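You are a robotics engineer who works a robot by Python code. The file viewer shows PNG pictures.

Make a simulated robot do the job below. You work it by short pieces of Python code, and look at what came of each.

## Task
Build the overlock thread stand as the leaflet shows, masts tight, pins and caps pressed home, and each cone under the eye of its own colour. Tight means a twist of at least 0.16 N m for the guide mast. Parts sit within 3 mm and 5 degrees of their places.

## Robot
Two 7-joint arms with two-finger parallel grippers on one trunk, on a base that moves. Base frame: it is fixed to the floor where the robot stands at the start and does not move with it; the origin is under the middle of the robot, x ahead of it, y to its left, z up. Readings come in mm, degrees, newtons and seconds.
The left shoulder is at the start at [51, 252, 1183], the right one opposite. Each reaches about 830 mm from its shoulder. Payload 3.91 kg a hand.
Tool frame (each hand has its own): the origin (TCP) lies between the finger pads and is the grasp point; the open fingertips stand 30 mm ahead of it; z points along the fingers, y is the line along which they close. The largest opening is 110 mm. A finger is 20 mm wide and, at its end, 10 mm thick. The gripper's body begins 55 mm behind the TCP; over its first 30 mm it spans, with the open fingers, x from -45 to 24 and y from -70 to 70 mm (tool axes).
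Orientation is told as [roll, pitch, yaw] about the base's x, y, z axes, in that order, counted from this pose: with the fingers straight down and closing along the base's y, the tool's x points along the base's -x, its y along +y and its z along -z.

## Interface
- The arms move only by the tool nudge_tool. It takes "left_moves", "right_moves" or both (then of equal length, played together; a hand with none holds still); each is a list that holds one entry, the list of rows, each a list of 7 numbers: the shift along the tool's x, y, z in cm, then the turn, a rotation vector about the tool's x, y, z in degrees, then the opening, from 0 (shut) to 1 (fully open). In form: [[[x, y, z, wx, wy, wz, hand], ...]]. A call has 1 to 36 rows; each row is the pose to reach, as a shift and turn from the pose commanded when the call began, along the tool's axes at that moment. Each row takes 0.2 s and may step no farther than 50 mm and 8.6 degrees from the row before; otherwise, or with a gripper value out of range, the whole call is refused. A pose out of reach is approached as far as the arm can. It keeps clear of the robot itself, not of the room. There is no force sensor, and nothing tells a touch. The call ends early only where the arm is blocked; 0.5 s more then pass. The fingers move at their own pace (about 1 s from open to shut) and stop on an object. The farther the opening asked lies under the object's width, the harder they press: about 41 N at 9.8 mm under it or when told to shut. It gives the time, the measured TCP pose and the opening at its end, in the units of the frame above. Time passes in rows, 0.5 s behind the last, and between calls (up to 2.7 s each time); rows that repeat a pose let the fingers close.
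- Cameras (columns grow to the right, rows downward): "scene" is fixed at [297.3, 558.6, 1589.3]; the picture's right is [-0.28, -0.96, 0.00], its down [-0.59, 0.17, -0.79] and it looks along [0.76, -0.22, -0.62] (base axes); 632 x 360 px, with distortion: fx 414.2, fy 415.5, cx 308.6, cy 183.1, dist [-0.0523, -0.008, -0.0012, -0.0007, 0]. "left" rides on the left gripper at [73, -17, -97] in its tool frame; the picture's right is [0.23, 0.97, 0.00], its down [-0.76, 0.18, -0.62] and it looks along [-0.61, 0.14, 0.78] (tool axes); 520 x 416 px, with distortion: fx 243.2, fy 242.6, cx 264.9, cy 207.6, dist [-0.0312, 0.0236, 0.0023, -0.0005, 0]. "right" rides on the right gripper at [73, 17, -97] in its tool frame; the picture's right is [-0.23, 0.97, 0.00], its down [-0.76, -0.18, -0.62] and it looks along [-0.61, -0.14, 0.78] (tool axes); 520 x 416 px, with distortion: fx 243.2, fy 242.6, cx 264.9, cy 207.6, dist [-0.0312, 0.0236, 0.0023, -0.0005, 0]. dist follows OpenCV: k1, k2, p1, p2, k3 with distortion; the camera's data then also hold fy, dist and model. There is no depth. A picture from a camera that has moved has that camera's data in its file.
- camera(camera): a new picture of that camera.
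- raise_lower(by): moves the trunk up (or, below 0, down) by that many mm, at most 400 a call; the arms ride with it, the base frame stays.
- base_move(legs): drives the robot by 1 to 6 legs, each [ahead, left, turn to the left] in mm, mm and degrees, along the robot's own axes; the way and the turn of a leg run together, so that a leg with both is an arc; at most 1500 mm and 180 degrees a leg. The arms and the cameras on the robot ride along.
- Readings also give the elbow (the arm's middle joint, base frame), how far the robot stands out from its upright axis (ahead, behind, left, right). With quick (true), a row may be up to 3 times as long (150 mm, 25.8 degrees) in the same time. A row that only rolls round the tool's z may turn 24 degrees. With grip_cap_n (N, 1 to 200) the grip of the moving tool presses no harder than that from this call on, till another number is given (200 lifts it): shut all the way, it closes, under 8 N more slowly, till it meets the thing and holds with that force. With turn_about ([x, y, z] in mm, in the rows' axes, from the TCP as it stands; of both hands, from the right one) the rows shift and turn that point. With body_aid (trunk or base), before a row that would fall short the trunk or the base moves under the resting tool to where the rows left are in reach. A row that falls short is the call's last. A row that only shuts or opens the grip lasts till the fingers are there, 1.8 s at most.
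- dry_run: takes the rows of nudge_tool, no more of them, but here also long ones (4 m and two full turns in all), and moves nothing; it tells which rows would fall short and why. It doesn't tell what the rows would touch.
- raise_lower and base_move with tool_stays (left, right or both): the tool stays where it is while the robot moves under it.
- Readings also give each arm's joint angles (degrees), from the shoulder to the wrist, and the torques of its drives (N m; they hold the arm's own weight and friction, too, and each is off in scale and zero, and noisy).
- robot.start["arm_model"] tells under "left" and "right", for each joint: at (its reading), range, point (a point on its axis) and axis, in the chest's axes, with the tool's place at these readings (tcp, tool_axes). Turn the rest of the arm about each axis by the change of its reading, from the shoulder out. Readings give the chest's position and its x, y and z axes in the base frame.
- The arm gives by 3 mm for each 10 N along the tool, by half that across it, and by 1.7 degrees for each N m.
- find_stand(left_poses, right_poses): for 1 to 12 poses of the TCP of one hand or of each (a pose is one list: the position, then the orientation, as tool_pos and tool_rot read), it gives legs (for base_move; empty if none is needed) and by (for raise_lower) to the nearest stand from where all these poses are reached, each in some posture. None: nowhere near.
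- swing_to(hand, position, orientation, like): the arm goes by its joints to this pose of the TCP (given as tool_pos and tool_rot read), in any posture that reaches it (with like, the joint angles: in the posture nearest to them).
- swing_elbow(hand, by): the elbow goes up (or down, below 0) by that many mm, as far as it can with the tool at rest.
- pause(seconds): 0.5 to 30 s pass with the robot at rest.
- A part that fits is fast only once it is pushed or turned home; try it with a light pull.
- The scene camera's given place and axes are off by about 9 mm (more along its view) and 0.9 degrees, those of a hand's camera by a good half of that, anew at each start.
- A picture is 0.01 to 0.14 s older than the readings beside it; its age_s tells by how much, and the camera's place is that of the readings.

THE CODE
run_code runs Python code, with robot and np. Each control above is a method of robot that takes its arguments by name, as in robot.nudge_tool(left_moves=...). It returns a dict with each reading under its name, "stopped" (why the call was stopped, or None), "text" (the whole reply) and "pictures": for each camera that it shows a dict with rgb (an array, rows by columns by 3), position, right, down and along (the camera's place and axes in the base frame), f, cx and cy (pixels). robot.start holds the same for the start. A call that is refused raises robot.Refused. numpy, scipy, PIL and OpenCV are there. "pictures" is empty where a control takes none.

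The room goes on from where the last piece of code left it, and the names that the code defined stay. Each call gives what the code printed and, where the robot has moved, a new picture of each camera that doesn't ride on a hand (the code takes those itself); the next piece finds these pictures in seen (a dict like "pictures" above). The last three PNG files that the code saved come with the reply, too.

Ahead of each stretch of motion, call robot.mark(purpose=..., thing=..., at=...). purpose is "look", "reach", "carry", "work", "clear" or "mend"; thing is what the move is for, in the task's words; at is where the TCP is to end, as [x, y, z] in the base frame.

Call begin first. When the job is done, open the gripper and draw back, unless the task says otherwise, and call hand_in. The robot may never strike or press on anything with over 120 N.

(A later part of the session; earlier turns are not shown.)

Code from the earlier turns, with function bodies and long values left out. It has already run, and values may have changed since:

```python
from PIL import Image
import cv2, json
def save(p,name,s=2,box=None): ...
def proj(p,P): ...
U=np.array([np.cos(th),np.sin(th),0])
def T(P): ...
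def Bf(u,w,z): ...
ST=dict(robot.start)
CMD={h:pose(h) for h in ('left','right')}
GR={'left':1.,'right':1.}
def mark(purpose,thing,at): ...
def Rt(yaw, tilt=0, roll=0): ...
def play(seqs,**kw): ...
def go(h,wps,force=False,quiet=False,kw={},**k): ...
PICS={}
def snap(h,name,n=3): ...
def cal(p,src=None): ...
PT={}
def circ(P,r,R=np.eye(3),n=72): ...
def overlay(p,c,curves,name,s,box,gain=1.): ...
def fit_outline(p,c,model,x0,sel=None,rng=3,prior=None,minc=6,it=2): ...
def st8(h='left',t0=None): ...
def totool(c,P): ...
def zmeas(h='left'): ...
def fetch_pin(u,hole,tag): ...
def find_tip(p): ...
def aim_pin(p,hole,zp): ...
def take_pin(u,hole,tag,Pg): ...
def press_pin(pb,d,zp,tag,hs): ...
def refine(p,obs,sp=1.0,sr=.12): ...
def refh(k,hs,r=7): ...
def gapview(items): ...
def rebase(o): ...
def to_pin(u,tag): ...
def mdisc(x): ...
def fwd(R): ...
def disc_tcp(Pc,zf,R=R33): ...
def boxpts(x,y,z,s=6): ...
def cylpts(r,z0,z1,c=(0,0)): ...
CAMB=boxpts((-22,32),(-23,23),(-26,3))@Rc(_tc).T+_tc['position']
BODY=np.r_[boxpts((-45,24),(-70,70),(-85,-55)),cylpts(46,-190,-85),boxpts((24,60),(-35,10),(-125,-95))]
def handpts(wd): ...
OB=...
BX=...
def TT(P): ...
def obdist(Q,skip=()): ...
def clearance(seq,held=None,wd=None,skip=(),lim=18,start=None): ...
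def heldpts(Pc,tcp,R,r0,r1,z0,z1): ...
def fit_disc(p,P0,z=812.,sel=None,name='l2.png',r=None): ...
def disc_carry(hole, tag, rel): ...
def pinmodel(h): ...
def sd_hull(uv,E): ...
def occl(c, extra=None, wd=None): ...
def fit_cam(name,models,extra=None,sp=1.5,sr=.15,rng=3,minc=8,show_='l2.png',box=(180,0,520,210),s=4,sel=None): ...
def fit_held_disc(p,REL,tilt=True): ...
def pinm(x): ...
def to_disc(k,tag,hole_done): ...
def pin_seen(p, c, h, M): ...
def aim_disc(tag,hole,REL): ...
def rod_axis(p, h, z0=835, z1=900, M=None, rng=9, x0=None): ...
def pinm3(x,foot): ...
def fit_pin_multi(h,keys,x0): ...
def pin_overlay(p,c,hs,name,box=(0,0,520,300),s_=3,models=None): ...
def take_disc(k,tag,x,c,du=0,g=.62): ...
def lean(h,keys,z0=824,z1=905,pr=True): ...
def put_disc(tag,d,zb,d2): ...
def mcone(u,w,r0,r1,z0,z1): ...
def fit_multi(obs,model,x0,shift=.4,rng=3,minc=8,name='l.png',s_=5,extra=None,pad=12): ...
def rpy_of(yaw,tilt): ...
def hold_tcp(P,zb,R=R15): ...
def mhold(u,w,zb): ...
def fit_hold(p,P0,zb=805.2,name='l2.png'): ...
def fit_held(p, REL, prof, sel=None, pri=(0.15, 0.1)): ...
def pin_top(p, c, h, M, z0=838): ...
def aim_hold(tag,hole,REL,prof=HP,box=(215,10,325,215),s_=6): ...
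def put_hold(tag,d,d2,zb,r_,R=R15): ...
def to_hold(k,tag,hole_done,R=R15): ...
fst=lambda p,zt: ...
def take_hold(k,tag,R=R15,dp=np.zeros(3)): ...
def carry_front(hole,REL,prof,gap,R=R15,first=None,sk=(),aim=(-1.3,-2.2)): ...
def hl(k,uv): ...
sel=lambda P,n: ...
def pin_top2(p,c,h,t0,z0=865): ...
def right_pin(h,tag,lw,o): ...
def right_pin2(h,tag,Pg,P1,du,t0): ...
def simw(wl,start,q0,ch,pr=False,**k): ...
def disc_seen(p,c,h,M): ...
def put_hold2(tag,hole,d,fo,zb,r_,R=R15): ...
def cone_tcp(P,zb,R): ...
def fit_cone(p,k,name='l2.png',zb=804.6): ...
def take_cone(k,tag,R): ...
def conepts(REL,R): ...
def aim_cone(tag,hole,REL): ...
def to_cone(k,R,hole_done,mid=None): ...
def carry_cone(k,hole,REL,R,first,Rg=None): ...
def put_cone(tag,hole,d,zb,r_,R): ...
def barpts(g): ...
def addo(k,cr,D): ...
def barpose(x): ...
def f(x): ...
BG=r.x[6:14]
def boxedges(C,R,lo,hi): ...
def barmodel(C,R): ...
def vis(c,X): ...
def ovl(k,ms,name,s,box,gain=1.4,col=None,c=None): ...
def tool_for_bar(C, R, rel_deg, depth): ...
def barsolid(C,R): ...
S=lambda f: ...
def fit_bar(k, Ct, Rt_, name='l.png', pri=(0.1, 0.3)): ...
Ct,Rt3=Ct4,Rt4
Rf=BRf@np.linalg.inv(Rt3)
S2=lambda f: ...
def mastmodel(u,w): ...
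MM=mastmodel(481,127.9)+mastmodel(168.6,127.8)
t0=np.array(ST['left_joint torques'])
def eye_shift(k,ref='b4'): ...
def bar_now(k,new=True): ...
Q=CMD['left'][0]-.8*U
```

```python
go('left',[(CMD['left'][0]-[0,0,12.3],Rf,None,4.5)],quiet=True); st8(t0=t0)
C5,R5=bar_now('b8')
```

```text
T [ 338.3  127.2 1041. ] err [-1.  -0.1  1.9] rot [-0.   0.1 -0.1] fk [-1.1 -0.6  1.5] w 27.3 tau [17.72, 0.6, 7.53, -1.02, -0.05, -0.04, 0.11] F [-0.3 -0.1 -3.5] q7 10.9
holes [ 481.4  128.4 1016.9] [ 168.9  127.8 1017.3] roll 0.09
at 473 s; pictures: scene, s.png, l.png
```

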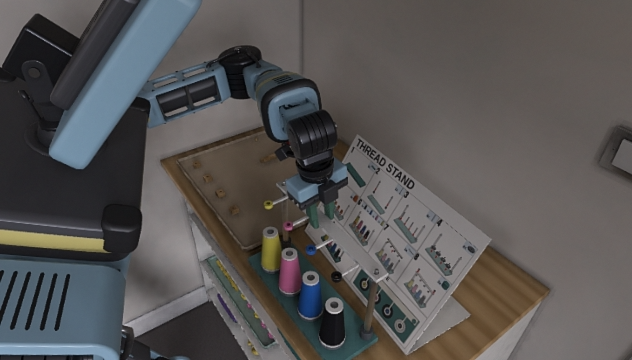

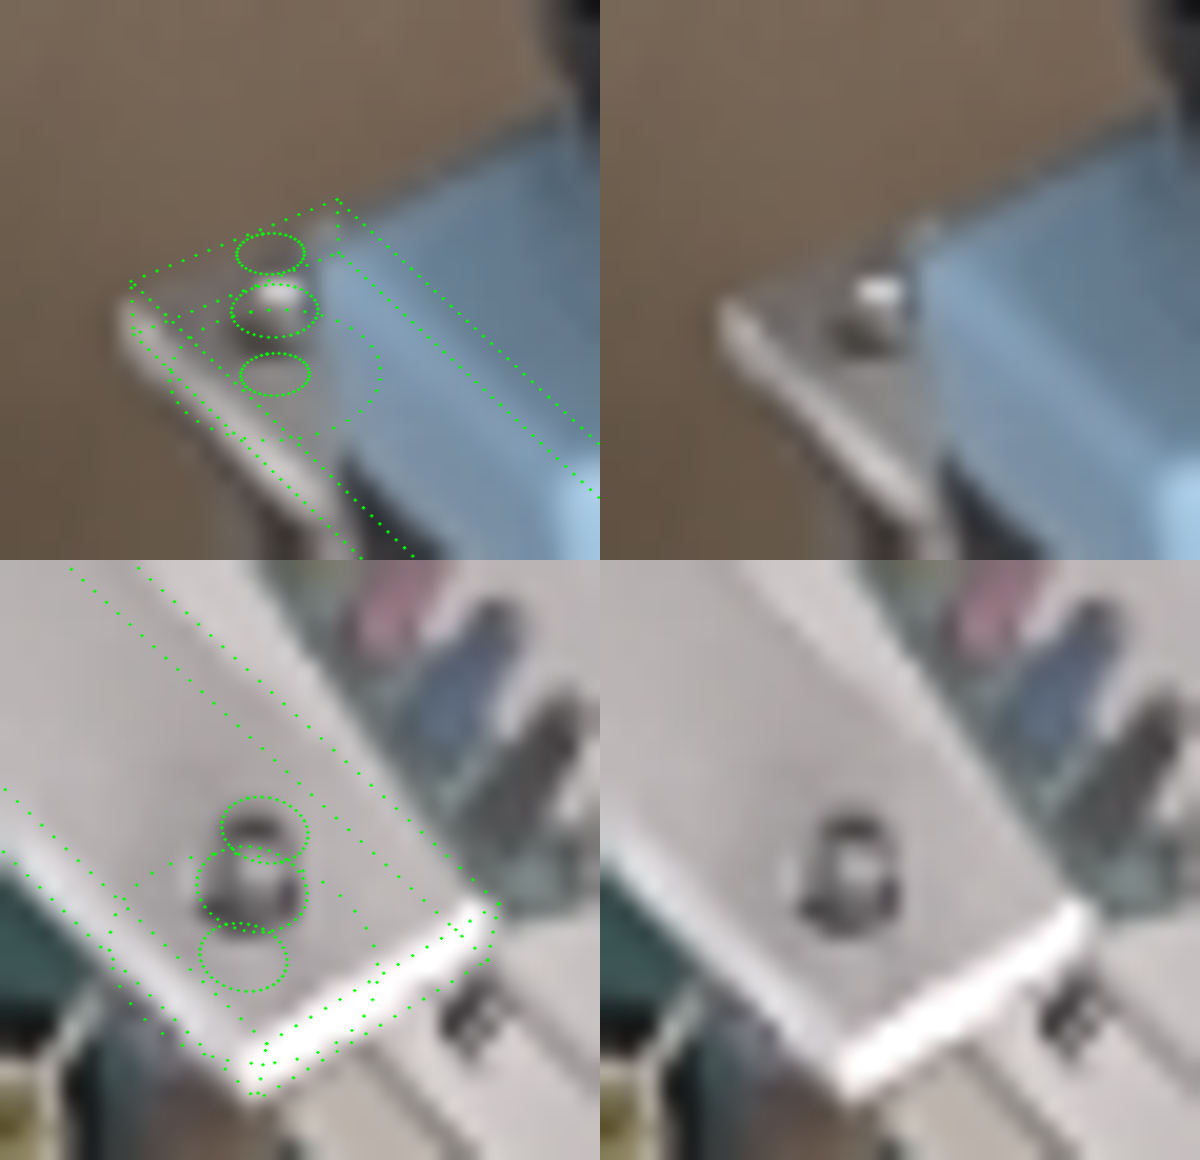

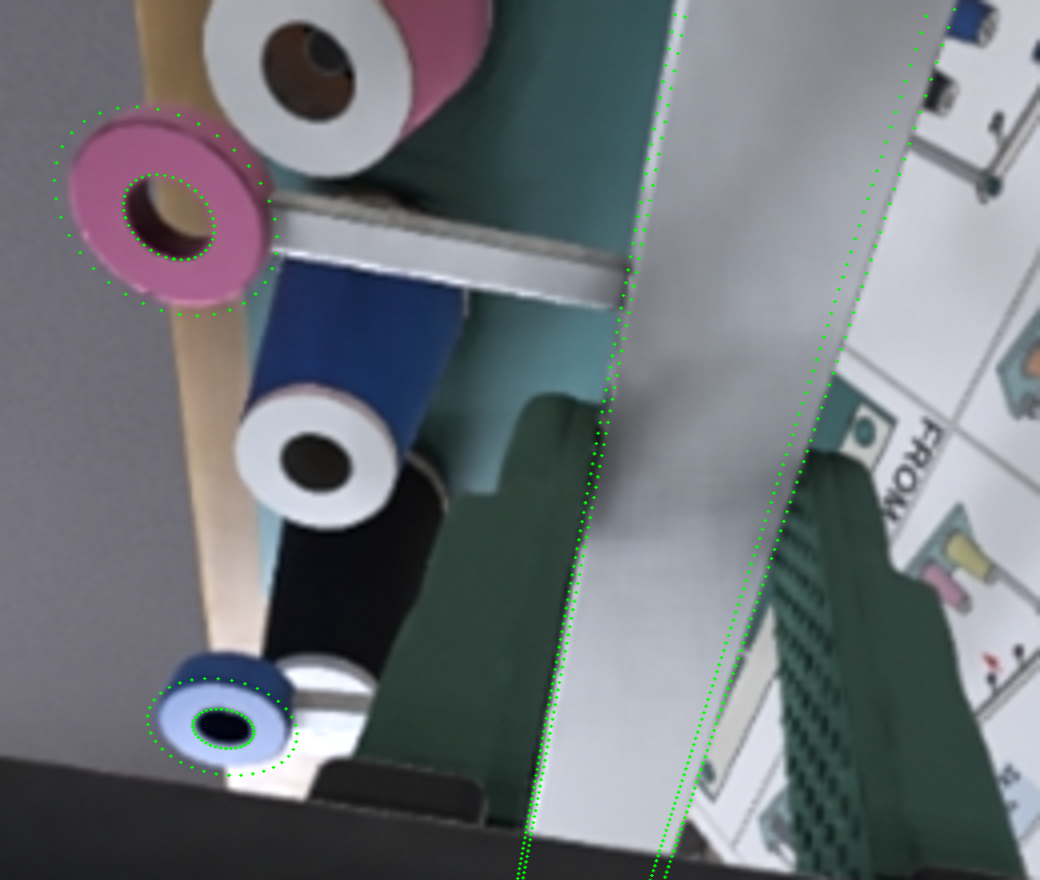

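```python
import inspect
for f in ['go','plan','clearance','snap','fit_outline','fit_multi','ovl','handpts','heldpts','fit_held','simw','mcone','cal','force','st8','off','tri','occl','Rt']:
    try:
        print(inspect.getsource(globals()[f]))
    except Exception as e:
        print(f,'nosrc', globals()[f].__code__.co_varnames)
print(type(PICS['b1']), [type(x) for x in PICS['b1']] if isinstance(PICS['b1'],tuple) else PICS['b1'].keys())
sc=robot.camera(camera='scene')['pictures']['scene']
save(sc,'s.png',2)
```

```text
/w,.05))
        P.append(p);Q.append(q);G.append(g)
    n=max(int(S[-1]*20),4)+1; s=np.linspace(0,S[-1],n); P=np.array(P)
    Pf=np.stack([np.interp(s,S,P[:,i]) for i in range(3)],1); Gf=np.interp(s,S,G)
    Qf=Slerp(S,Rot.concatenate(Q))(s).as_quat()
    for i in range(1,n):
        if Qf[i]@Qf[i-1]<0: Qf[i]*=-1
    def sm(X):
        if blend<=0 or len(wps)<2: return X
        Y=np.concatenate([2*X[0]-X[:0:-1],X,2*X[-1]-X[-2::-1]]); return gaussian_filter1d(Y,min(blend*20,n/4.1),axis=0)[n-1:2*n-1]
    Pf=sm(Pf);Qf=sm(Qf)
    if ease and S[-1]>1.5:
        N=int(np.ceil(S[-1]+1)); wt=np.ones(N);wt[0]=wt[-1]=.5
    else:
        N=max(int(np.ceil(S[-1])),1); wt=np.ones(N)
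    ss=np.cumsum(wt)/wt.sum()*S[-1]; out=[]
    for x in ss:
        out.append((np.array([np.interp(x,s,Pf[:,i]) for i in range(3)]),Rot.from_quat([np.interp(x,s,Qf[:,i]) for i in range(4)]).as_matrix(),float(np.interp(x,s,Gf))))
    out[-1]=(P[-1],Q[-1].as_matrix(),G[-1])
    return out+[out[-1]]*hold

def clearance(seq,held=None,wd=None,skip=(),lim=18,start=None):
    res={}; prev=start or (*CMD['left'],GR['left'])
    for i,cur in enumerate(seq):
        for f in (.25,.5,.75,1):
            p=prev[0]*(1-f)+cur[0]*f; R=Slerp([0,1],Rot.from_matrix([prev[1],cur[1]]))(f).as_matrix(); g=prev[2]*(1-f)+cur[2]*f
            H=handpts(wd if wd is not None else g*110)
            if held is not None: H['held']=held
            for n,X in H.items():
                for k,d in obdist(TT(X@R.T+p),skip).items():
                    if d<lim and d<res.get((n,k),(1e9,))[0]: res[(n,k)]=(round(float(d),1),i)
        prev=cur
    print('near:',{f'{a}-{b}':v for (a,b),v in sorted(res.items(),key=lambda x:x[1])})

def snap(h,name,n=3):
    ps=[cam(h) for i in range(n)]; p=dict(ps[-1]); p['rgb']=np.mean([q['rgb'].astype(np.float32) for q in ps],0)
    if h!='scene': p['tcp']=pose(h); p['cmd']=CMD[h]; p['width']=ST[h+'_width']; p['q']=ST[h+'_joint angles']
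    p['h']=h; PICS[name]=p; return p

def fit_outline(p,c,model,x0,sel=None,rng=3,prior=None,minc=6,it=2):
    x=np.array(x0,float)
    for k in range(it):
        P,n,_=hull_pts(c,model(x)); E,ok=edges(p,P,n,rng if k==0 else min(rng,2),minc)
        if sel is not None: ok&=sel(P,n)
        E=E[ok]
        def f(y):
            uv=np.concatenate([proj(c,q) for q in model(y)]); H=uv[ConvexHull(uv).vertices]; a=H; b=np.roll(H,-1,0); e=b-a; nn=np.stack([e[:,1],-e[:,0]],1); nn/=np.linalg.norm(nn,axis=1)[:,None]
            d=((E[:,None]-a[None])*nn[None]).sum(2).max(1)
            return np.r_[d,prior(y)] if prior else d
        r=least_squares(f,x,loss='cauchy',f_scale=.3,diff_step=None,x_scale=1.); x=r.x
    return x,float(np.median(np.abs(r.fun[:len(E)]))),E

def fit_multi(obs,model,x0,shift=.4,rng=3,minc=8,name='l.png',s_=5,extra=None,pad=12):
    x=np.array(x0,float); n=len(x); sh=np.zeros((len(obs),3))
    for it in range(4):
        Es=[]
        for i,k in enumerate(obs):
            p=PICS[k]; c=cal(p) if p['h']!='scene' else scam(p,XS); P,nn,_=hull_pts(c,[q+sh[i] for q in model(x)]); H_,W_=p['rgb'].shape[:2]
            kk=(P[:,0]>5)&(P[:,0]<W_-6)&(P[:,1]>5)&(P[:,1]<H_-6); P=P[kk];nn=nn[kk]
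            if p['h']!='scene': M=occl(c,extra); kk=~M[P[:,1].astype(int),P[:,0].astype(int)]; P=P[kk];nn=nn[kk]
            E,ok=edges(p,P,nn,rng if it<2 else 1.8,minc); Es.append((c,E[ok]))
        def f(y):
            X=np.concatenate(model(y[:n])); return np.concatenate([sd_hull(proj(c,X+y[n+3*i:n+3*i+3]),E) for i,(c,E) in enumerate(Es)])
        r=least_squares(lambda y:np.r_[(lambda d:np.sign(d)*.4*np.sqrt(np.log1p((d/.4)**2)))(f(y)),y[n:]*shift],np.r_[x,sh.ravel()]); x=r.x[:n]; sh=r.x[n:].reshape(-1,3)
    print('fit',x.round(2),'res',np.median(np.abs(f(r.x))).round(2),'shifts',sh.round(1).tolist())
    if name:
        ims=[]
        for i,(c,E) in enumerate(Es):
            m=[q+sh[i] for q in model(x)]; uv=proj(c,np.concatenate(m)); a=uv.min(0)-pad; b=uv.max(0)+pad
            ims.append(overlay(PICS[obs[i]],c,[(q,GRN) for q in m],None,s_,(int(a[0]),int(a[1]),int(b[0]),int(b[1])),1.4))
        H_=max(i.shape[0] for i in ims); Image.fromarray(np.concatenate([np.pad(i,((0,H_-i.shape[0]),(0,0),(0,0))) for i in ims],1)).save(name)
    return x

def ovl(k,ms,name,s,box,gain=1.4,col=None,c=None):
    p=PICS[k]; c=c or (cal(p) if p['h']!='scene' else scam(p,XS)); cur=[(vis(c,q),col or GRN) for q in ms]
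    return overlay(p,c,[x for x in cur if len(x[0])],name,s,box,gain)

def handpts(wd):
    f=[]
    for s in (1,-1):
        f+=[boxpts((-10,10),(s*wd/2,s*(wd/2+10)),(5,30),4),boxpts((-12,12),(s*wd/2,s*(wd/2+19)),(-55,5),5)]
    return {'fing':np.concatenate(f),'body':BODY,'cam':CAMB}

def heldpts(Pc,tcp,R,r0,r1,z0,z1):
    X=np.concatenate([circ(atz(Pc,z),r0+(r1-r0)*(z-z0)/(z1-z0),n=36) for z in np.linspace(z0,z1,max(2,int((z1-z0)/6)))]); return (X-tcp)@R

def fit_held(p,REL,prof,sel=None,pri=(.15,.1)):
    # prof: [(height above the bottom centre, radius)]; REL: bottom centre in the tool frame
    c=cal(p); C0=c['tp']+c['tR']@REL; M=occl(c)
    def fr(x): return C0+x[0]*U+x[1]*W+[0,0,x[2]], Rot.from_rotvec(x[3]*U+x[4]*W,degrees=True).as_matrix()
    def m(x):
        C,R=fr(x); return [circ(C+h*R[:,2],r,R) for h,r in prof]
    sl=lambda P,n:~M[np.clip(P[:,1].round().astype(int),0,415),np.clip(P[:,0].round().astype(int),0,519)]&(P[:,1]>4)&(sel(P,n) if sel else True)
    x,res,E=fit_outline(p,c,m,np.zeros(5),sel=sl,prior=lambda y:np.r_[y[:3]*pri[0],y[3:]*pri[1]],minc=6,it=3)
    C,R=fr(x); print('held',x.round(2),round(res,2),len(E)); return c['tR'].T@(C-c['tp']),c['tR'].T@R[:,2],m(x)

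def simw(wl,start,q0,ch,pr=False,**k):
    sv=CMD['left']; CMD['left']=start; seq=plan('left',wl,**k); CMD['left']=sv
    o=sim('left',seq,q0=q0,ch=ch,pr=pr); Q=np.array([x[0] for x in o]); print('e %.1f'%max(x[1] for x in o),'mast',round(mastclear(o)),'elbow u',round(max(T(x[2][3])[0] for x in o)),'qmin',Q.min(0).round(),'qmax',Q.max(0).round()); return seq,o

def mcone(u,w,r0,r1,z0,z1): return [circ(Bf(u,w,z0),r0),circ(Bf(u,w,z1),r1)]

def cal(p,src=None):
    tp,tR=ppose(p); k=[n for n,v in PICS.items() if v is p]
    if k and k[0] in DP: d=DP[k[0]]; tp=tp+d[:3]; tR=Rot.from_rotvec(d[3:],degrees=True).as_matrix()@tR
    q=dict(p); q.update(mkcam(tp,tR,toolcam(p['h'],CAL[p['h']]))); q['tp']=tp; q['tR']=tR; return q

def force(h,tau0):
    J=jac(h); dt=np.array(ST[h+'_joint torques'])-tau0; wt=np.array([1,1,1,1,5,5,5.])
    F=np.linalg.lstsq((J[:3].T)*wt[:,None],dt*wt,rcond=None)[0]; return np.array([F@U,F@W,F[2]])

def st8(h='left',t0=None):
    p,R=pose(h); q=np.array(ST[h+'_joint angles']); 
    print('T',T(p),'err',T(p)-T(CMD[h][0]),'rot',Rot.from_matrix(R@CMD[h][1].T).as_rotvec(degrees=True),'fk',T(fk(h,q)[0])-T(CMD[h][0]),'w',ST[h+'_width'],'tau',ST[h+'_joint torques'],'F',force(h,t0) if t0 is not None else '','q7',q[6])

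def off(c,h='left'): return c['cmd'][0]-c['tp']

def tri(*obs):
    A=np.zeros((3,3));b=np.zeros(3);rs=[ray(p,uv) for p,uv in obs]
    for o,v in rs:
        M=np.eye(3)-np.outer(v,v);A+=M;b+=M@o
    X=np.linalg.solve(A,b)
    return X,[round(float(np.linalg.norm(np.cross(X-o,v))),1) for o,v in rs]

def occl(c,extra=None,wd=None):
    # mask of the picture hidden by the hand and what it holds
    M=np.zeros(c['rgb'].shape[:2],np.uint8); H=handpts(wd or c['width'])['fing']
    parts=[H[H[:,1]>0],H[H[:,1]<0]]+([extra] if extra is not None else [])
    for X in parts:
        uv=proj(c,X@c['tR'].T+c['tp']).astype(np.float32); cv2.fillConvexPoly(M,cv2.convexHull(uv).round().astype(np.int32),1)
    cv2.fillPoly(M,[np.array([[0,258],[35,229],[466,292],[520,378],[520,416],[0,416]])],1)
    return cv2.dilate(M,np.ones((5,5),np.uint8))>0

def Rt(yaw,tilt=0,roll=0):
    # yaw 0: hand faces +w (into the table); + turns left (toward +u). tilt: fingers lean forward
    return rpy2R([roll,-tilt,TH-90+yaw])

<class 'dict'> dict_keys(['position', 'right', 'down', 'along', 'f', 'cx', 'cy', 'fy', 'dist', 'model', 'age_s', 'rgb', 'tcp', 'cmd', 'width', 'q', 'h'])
at 473 s; pictures: s.png
```

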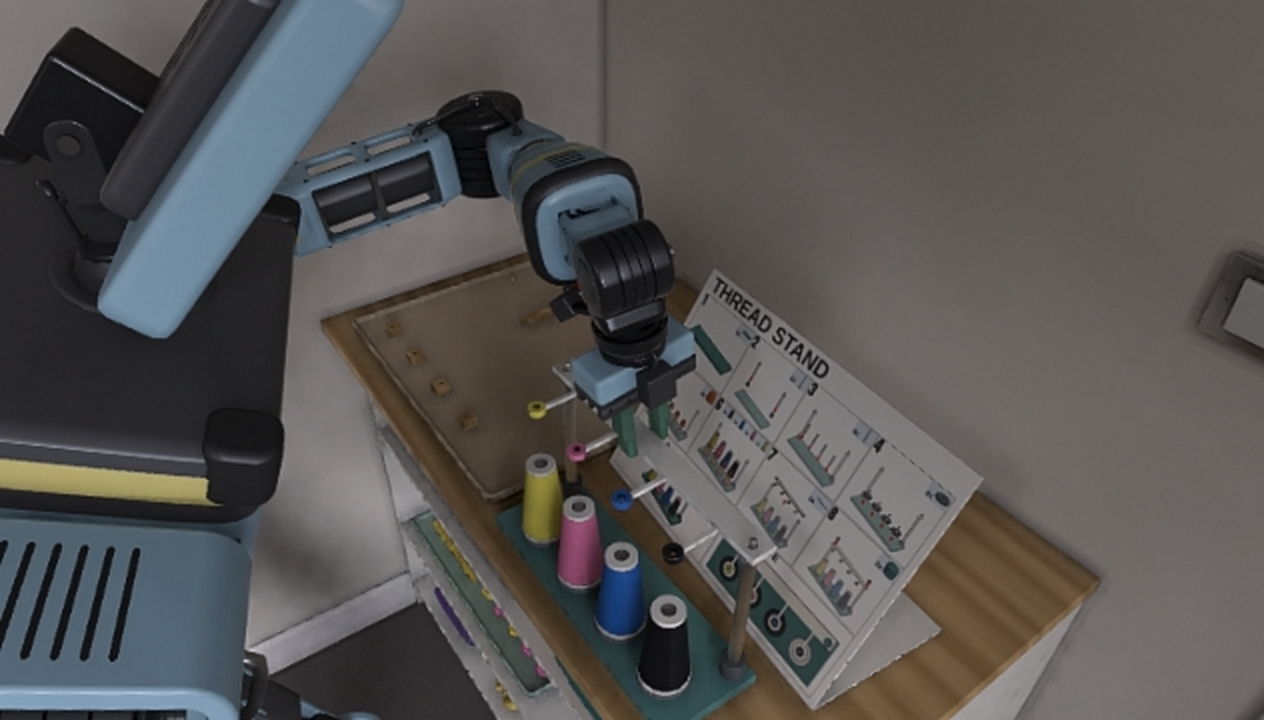

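```python
ks=[]
for k,p in PICS.items():
    if p.get('h')=='left':
        try:
            c=cal(p); P=Bf(566.1,361.8,810); d=np.linalg.norm(P-c['position']); 
            if (P-c['position'])@c['along']<0: continue
            uv=proj(c,np.array([P,Bf(615.2,361,810)]))
            if (uv[:,0]>10).all() and (uv[:,0]<510).all() and (uv[:,1]>10).all() and (uv[:,1]<250).all() and d<380: ks.append((round(d),k,uv.round().tolist()))
        except Exception as e: pass
for x in sorted(ks): print(x)
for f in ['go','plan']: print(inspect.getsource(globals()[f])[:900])
```

```text
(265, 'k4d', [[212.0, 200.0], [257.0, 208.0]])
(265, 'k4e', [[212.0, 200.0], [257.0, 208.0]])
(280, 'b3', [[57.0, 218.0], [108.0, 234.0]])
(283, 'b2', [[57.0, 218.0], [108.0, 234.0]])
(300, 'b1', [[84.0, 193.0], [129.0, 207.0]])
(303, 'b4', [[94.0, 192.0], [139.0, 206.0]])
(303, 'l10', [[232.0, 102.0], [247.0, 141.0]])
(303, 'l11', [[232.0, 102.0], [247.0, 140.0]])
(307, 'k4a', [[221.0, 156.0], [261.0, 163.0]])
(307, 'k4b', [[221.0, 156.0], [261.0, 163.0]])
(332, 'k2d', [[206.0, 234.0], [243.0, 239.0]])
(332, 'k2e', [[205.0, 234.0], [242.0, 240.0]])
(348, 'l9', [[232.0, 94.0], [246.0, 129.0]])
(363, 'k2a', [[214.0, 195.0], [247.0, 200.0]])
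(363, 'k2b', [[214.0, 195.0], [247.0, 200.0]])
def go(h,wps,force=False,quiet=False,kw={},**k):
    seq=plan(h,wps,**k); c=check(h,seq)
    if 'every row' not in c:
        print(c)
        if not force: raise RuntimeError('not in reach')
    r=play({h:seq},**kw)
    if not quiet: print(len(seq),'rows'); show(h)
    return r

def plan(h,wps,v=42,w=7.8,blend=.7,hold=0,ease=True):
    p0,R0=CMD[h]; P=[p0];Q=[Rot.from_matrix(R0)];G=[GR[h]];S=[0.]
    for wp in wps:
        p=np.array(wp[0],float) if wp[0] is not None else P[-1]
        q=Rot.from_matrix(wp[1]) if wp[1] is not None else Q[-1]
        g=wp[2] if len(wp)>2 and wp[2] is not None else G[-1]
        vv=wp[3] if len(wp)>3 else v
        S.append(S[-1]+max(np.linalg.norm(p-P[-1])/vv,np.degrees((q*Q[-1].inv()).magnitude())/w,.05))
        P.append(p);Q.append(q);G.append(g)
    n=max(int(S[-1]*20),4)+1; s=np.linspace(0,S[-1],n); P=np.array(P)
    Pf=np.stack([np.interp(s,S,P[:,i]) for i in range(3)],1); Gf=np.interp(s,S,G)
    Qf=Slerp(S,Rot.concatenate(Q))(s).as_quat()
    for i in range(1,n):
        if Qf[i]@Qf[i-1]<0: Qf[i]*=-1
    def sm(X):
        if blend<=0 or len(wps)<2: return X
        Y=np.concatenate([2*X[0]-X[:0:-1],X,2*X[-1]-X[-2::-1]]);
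at 473 s; pictures: none, as the robot has not moved
```

```python
ims=[]
for k in ['k4d','b2','l10','k4a']:
    p=PICS[k]; c=cal(p); uv=proj(c,np.array([Bf(566.1,361.8,810),Bf(615.2,361,810)])).mean(0)
    box=(int(uv[0]-50),int(uv[1]-40),int(uv[0]+50),int(uv[1]+40))
    ims.append(overlay(p,c,[],None,7,box,1.8))
Image.fromarray(np.concatenate([np.concatenate(ims[:2],1),np.concatenate(ims[2:],1)],0)).save('l.png')
for n,(u,w) in {'cap1':(566.1,361.8),'cap2':(615.2,361)}.items():
    x=fit_multi(['k4d','b2','l10','k4a','b1'],lambda x:mcone(x[0],x[1],x[2],x[2],804.5,x[3]),[u,w,9,815],name=n+'.png',s_=8,minc=4)
```

```text
fit [566.  362.2   8.8 817.9] res 0.18 shifts [[0.3, -0.4, 0.8], [-0.5, -0.4, -0.2], [-0.4, 0.6, 0.2], [0.9, 0.3, -0.0], [-0.3, -0.1, 0.5]]
fit [614.1 360.7   8.5 816.9] res 0.18 shifts [[0.4, -0.0, 0.5], [-1.1, 0.5, 0.1], [2.4, -0.6, 1.0], [-0.2, 0.3, -0.1], [-1.5, -0.2, 0.4]]
at 473 s; pictures: l.png, cap1.png, cap2.png
```

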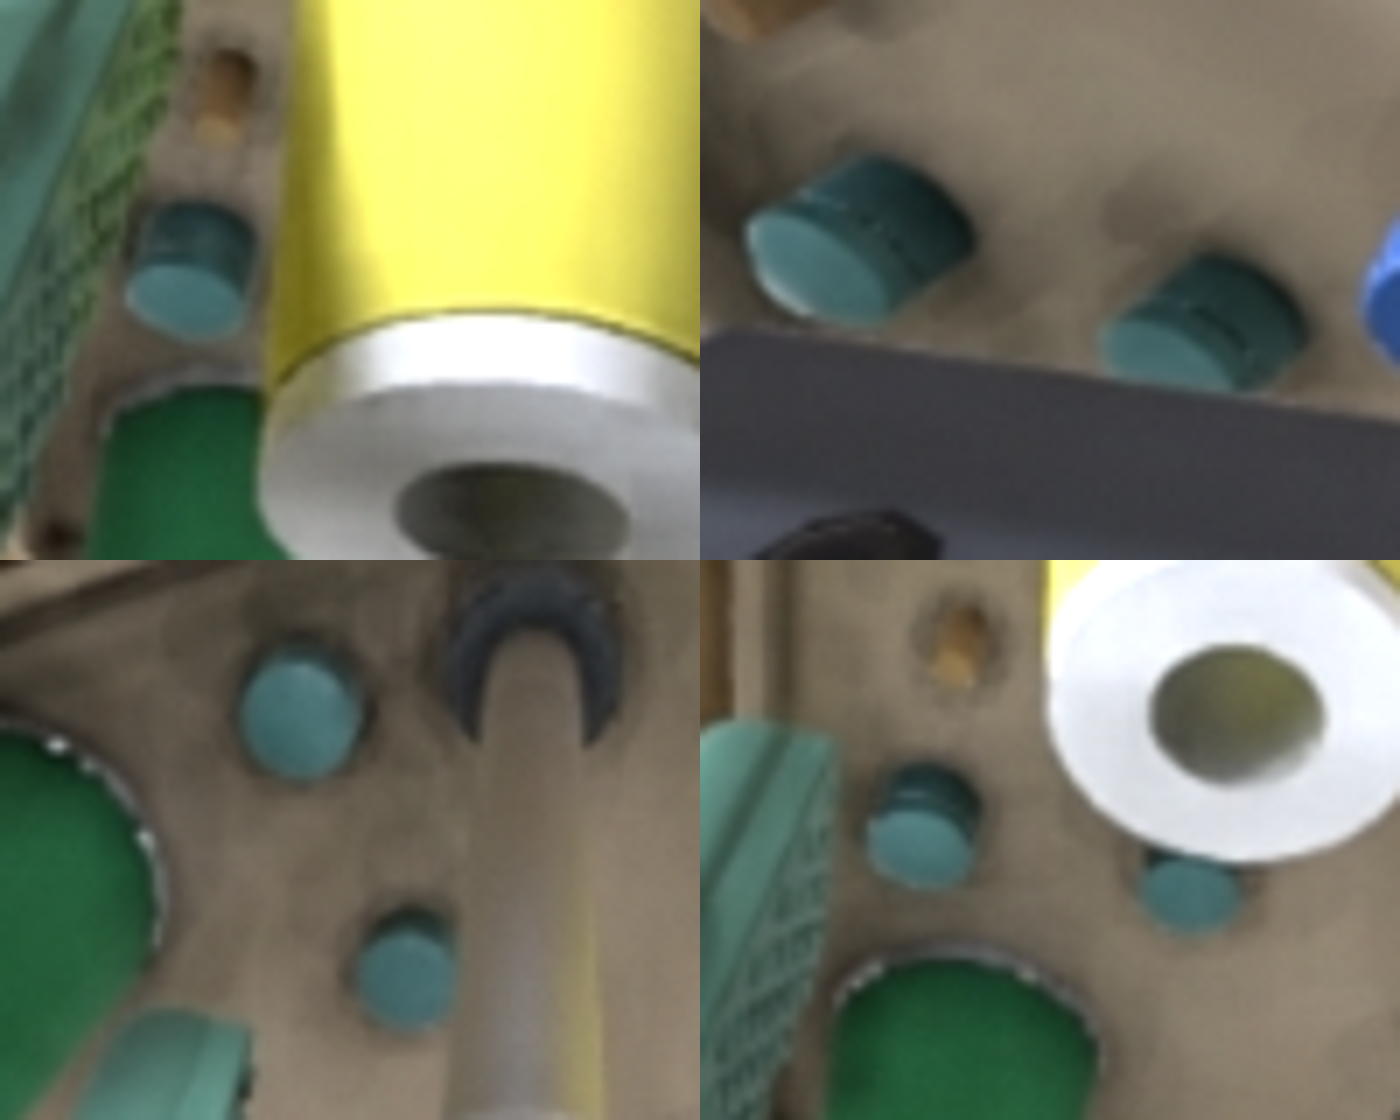

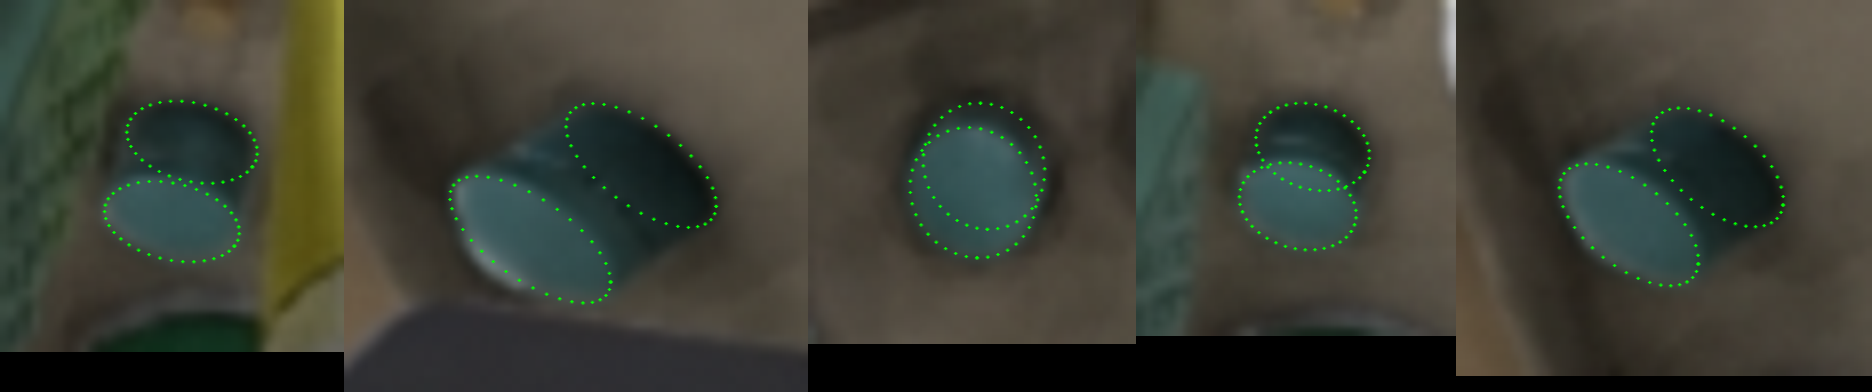

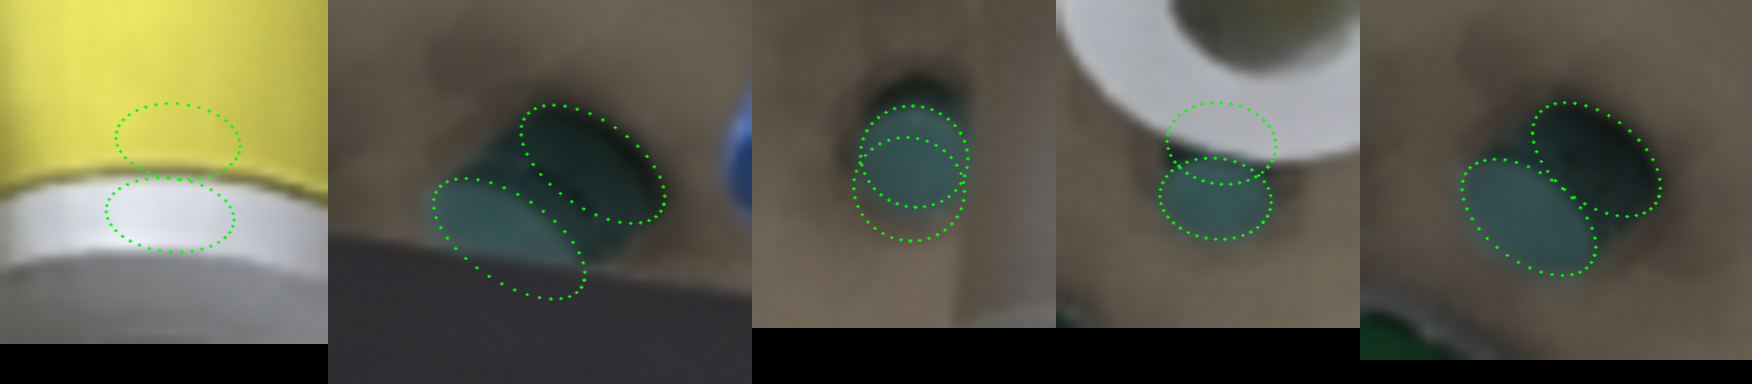

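```python
print(BODY.min(0),BODY.max(0),CAMB.min(0),CAMB.max(0))
for z0 in range(-250,-50,15):
    m=(BODY[:,2]>=z0)&(BODY[:,2]<z0+15)
    if m.any(): print(z0,BODY[m][:,:2].min(0),BODY[m][:,:2].max(0))
BX['bar']=(155,495,117,145,1009,1017); BX['eyes']=(194,455,55,120,1006,1018)
OB['peg']=(570,324,3.5,3.5,803,818)
OB['cap1']=(566,362.2,9,9,803,818.5); OB['cap2']=(615,361,9,9,803,818.5)
def mind(u,w,R,wd,skip):
    tipc=Bf(u,w,809); p=tipc-30*R[:,2]
    H=handpts(wd); out={}
    for n,X in H.items():
        for k,d in obdist(TT(X@R.T+p),skip).items(): out[(n,k)]=d
    return sorted((round(float(d),1),n,k) for (n,k),d in out.items())[:3]
for nm,(u,w) in {'cap1':(566,362.2),'cap2':(615,361)}.items():
    print(nm)
    for yaw in range(-105,106,15):
        print(yaw,[ (t,mind(u,w,Rt(yaw,t),32,(nm,'peg'))[0]) for t in (0,8,15,22)])
```

```text
[ -46.  -70. -190.] [ 60.  70. -55.] [  45.8  -42.6 -128.5] [110.5  22.1 -76.8]
-190 [-46. -46.] [46. 46.]
-175 [-46. -46.] [46. 46.]
-160 [-46. -46.] [46. 46.]
-145 [-46. -46.] [46. 46.]
-130 [-46. -46.] [60. 46.]
-115 [-46. -46.] [60. 46.]
-100 [-46. -46.] [60. 46.]
-85 [-46. -70.] [46. 70.]
-70 [-45. -70.] [24. 70.]
-55 [-45. -70.] [24. 70.]
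cap1
-105 [(0, (-13.9, 'body', 'green')), (8, (-17.5, 'body', 'green')), (15, (-17.9, 'body', 'green')), (22, (-17.4, 'body', 'green'))]
-90 [(0, (-16.0, 'body', 'green')), (8, (-17.0, 'body', 'green')), (15, (-16.2, 'body', 'green')), (22, (-15.1, 'body', 'green'))]
-75 [(0, (-16.0, 'body', 'green')), (8, (-14.6, 'body', 'green')), (15, (-13.2, 'body', 'green')), (22, (-9.6, 'body', 'green'))]
-60 [(0, (-15.9, 'body', 'green')), (8, (-13.0, 'body', 'green')), (15, (-8.9, 'body', 'green')), (22, (-5.3, 'body', 'green'))]
-45 [(0, (-16.0, 'body', 'green')), (8, (-10.9, 'body', 'green')), (15, (-4.9, 'body', 'green')), (22, (6.8, 'body', 'green'))]
-30 [(0, (-16.0, 'body', 'green')), (8, (-3.8, 'body', 'green')), (15, (7.7, 'body', 'green')), (22, (9.2, 'fing', 'cap2'))]
-15 [(0, (-7.3, 'body', 'green')), (8, (5.5, 'body', 'green')), (15, (12.1, 'fing', 'cap2')), (22, (10.3, 'fing', 'cap2'))]
0 [(0, (-1.7, 'body', 'green')), (8, (11.1, 'body', 'green')), (15, (14.0, 'fing', 'cap2')), (22, (14.0, 'fing', 'cap2'))]
15 [(0, (-0.3, 'body', 'green')), (8, (2.8, 'cam', 'leaflet')), (15, (2.8, 'cam', 'leaflet')), (22, (2.8, 'cam', 'leaflet'))]
30 [(0, (-3.4, 'body', 'green')), (8, (2.7, 'cam', 'leaflet')), (15, (2.6, 'cam', 'leaflet')), (22, (2.5, 'cam', 'leaflet'))]
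45 [(0, (-10.7, 'body', 'green')), (8, (2.1, 'body', 'green')), (15, (2.6, 'cam', 'leaflet')), (22, (2.5, 'cam', 'leaflet'))]
60 [(0, (-16.0, 'body', 'green')), (8, (-8.7, 'body', 'green')), (15, (2.9, 'body', 'green')), (22, (2.9, 'body', 'leaflet'))]
75 [(0, (-16.0, 'body', 'green')), (8, (-11.4, 'body', 'green')), (15, (-7.2, 'body', 'green')), (22, (1.0, 'body', 'green'))]
90 [(0, (-15.8, 'body', 'green')), (8, (-13.8, 'body', 'green')), (15, (-10.2, 'body', 'green')), (22, (-7.5, 'body', 'green'))]
105 [(0, (-16.0, 'body', 'green')), (8, (-15.4, 'body', 'green')), (15, (-14.7, 'body', 'green')), (22, (-11.8, 'body', 'green'))]
cap2
-105 [(0, (-16.0, 'body', 'green')), (8, (-13.0, 'body', 'green')), (15, (-10.2, 'body', 'green')), (22, (-5.3, 'body', 'green'))]
-90 [(0, (-16.0, 'body', 'green')), (8, (-10.6, 'body', 'green')), (15, (-3.9, 'body', 'green')), (22, (7.9, 'body', 'green'))]
-75 [(0, (-13.1, 'body', 'green')), (8, (-0.3, 'body', 'green')), (15, (11.3, 'body', 'green')), (22, (22.2, 'fing', 'green'))]
-60 [(0, (-1.2, 'body', 'green')), (8, (11.5, 'body', 'green')), (15, (23.1, 'body', 'green')), (22, (24.8, 'fing', 'cap1'))]
-45 [(0, (6.2, 'body', 'green')), (8, (17.8, 'fing', 'cap1')), (15, (18.0, 'fing', 'cap1')), (22, (18.4, 'fing', 'cap1'))]
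-30 [(0, (8.8, 'body', 'green')), (8, (13.3, 'fing', 'cap1')), (15, (13.4, 'fing', 'cap1')), (22, (13.7, 'fing', 'cap1'))]
-15 [(0, (6.5, 'body', 'green')), (8, (12.4, 'fing', 'cap1')), (15, (12.4, 'fing', 'cap1')), (22, (12.5, 'fing', 'cap1'))]
0 [(0, (-0.6, 'body', 'green')), (8, (12.2, 'body', 'green')), (15, (14.0, 'fing', 'cap1')), (22, (14.0, 'fing', 'cap1'))]
15 [(0, (-11.8, 'body', 'green')), (8, (0.9, 'body', 'green')), (15, (12.4, 'body', 'green')), (22, (11.3, 'fing', 'cap1'))]
30 [(0, (-16.0, 'body', 'green')), (8, (-10.6, 'body', 'green')), (15, (-2.5, 'body', 'green')), (22, (3.5, 'cam', 'leaflet'))]
45 [(0, (-16.0, 'body', 'green')), (8, (-13.0, 'body', 'green')), (15, (-9.3, 'body', 'green')), (22, (-5.3, 'body', 'green'))]
60 [(0, (-15.7, 'body', 'green')), (8, (-15.4, 'body', 'green')), (15, (-13.2, 'body', 'green')), (22, (-11.2, 'body', 'green'))]
75 [(0, (-16.0, 'body', 'green')), (8, (-17.8, 'body', 'green')), (15, (-17.7, 'body', 'green')), (22, (-16.1, 'body', 'green'))]
90 [(0, (-7.3, 'body', 'green')), (8, (-18.8, 'body', 'green')), (15, (-17.8, 'body', 'green')), (22, (-17.5, 'body', 'green'))]
105 [(0, (7.9, 'body', 'green')), (8, (-4.7, 'body', 'green')), (15, (-15.4, 'body', 'green')), (22, (-18.1, 'body', 'green'))]
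at 473 s; pictures: none, as the robot has not moved
```

```python
RC2=Rt(-50,10); 
def tcpfor(u,w,ztip,R): return Bf(u,w,ztip)-30*R[:,2]
p0,R0=CMD['left']; print(T(p0))
HOV2=tcpfor(615,361,848,RC2)
wl=[(p0+[0,0,45],R0,.42,25),(Bf(470,150,1098),Rt(-75,8),.38),(Bf(600,230,1060),Rt(-55,10),.35),(HOV2+[0,0,70]-20*fwd(RC2),RC2,.33),(HOV2,RC2,.33,30)]
st=(p0+[0,0,1.5],R0)
q0=np.array(ST['left_joint angles'])
sg=GR['left']; GR['left']=.42
seq,o=simw(wl,st,q0,None); GR['left']=sg
print(len(seq)); clearance(seq,start=(*st,.42),lim=25)
for s in seq: print(T(s[0]).round(),end=' ')
print()
print(mind(615,361,RC2,36,('cap2',)))
# to the right tip
TIPR=tcpfor(168.6,127.8,1025.5+5+25,RC2)
wl2=[(HOV2+[0,0,70]-20*fwd(RC2),RC2,0),(Bf(600,230,1060),RC2,0),(Bf(470,150,1100),RC2,0),(TIPR+[0,0,15]+40*U,RC2,0),(TIPR,RC2,0),(TIPR-[0,0,45],RC2,0)]
seq2,o2=simw(wl2,(HOV2,RC2),o[-1][0],None); print(o2[-1][0].round())
```

```text
[ 339.2  127.3 1039.1]
e 0.0 mast 211 elbow u 881 qmin [100.  22. -93.  73.  88. -94.  -9.] qmax [123.  65. -85. 115.  99. -67.  13.]
17
near: {'fing-eyes': (-5.9, 0), 'fing-bar': (8.4, 0)}
[ 340.  127. 1052.] [ 345.  128. 1073.] [ 367.  132. 1085.] [ 403.  138. 1091.] [ 441.  146. 1094.] [ 477.  158. 1093.] [ 511.  175. 1086.] [ 543.  195. 1076.] [ 574.  216. 1066.] [ 598.  239. 1050.] [ 610.  265. 1026.] [619. 292. 999.] [626. 319. 972.] [630. 339. 945.] [628. 350. 918.] [622. 355. 891.] [619. 358. 878.] 
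[(19.6, 'fing', 'cap1'), (20.3, 'body', 'green'), (24.6, 'fing', 'peg')]
e 0.0 mast 197 elbow u 881 qmin [102.  -3. -92.  70.  88. -91.  -9.] qmax [123.  65. -85. 117.  96. -69.  48.]
[118.  -3. -91.  70.  89. -84.  44.]
at 473 s; pictures: none, as the robot has not moved
```

```python
mark('clear','guide bar',p0+[0,0,45])
r=play({'left':[(p0+[0,0,1.5],R0,.42)]})
print(r['stopped']); st8()
mark('reach','cap',HOV2)
r=go('left',wl,quiet=True); print(r['stopped']); st8()
p=snap('left','c2a'); save(p,'l.png',2)
```

```text
None
T [ 338.4  127.2 1040.9] err [-0.8 -0.2  0.3] rot [-0.   0.1 -0.1] fk [-0.7 -0.9 -0.3] w 46.5 tau [19.42, 1.54, 8.15, -0.17, -0.05, -0.09, 0.15] F  q7 10.9
None
T [618.6 359.4 876.6] err [-0.4  1.8 -0.9] rot [ 0.2  0.3 -0.1] fk [ 0.2  0.3 -1.1] w 36.8 tau [19.64, 3.7, 7.88, 0.72, 0.03, 0.09, 0.2] F  q7 -9.8
at 478 s; pictures: scene, l.png
```

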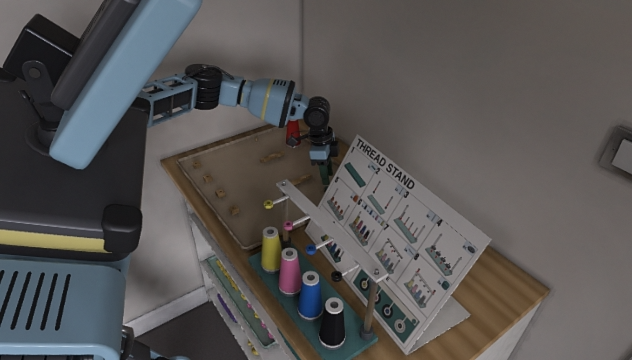

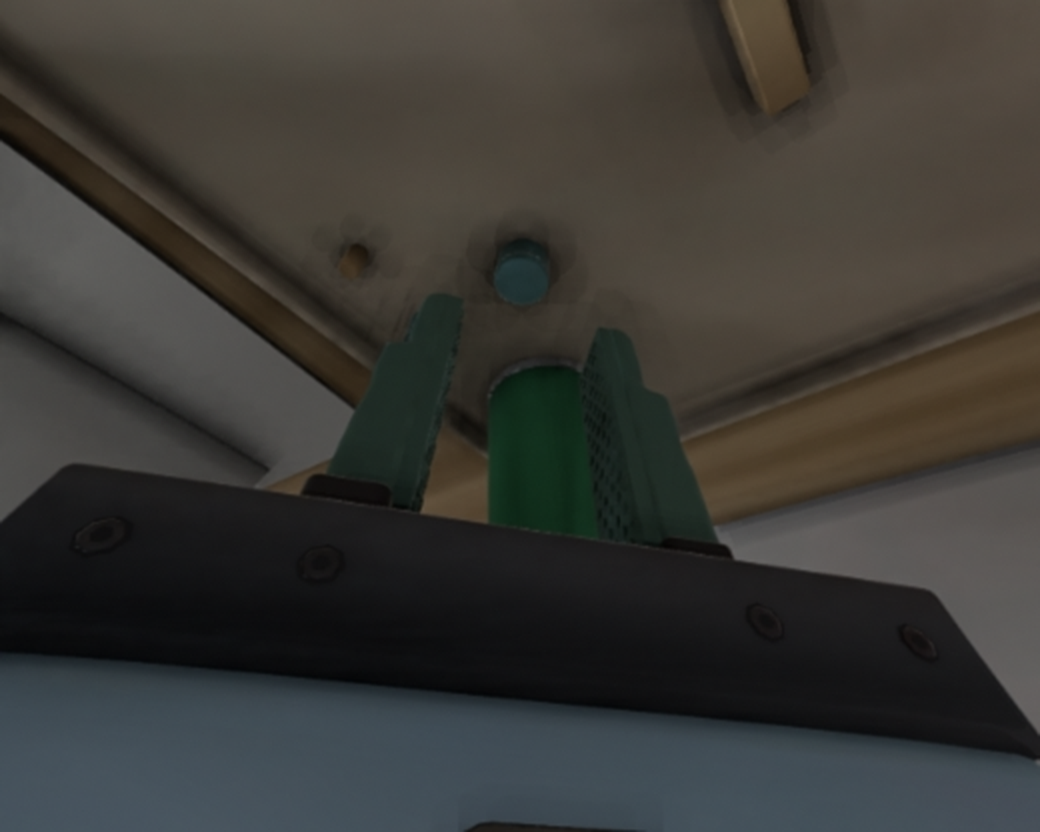

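```python
c=cal(p)
x,res,E=fit_outline(p,c,lambda x:mcone(x[0],x[1],x[2],x[2],804.5,x[3]),[615,361,9,818.5],minc=3,it=3,prior=lambda y:np.r_[(y[3]-818.5)*.5])
print(x,res,len(E))
xm=fit_multi(['c2a','b1','l11','b4'],lambda x:mcone(x[0],x[1],x[2],x[2],x[4],x[3]),[615,361,9,818.5,804.5],name='cap2.png',s_=8,minc=3)
ovl('c2a',mcone(x[0],x[1],x[2],x[2],804.5,x[3])+mcone(566,362.2,9,9,804.5,818.5),'l.png',6,(170,90,340,220),2.2)
s=snap('scene','sc2a'); 
ovl('sc2a',[circ(Bf(481,127.9,1025.5),4),circ(Bf(168.6,127.8,1025.5),4)]+[circ(Bf(204.55+80*i,65.8,1017),10) for i in range(4)],'s.png',6,(250,160,410,300),1.3)
```

```text
[612.5 360.8   9.3 816.7] 0.2017323349195754 93
fit [615.  358.5   8.6 820.9 808.9] res 0.2 shifts [[0.3, 1.4, 3.4], [-0.6, 0.4, -1.5], [1.2, -2.4, 0.6], [-0.9, 0.7, -2.5]]
at 478 s; pictures: cap2.png, l.png, s.png
```

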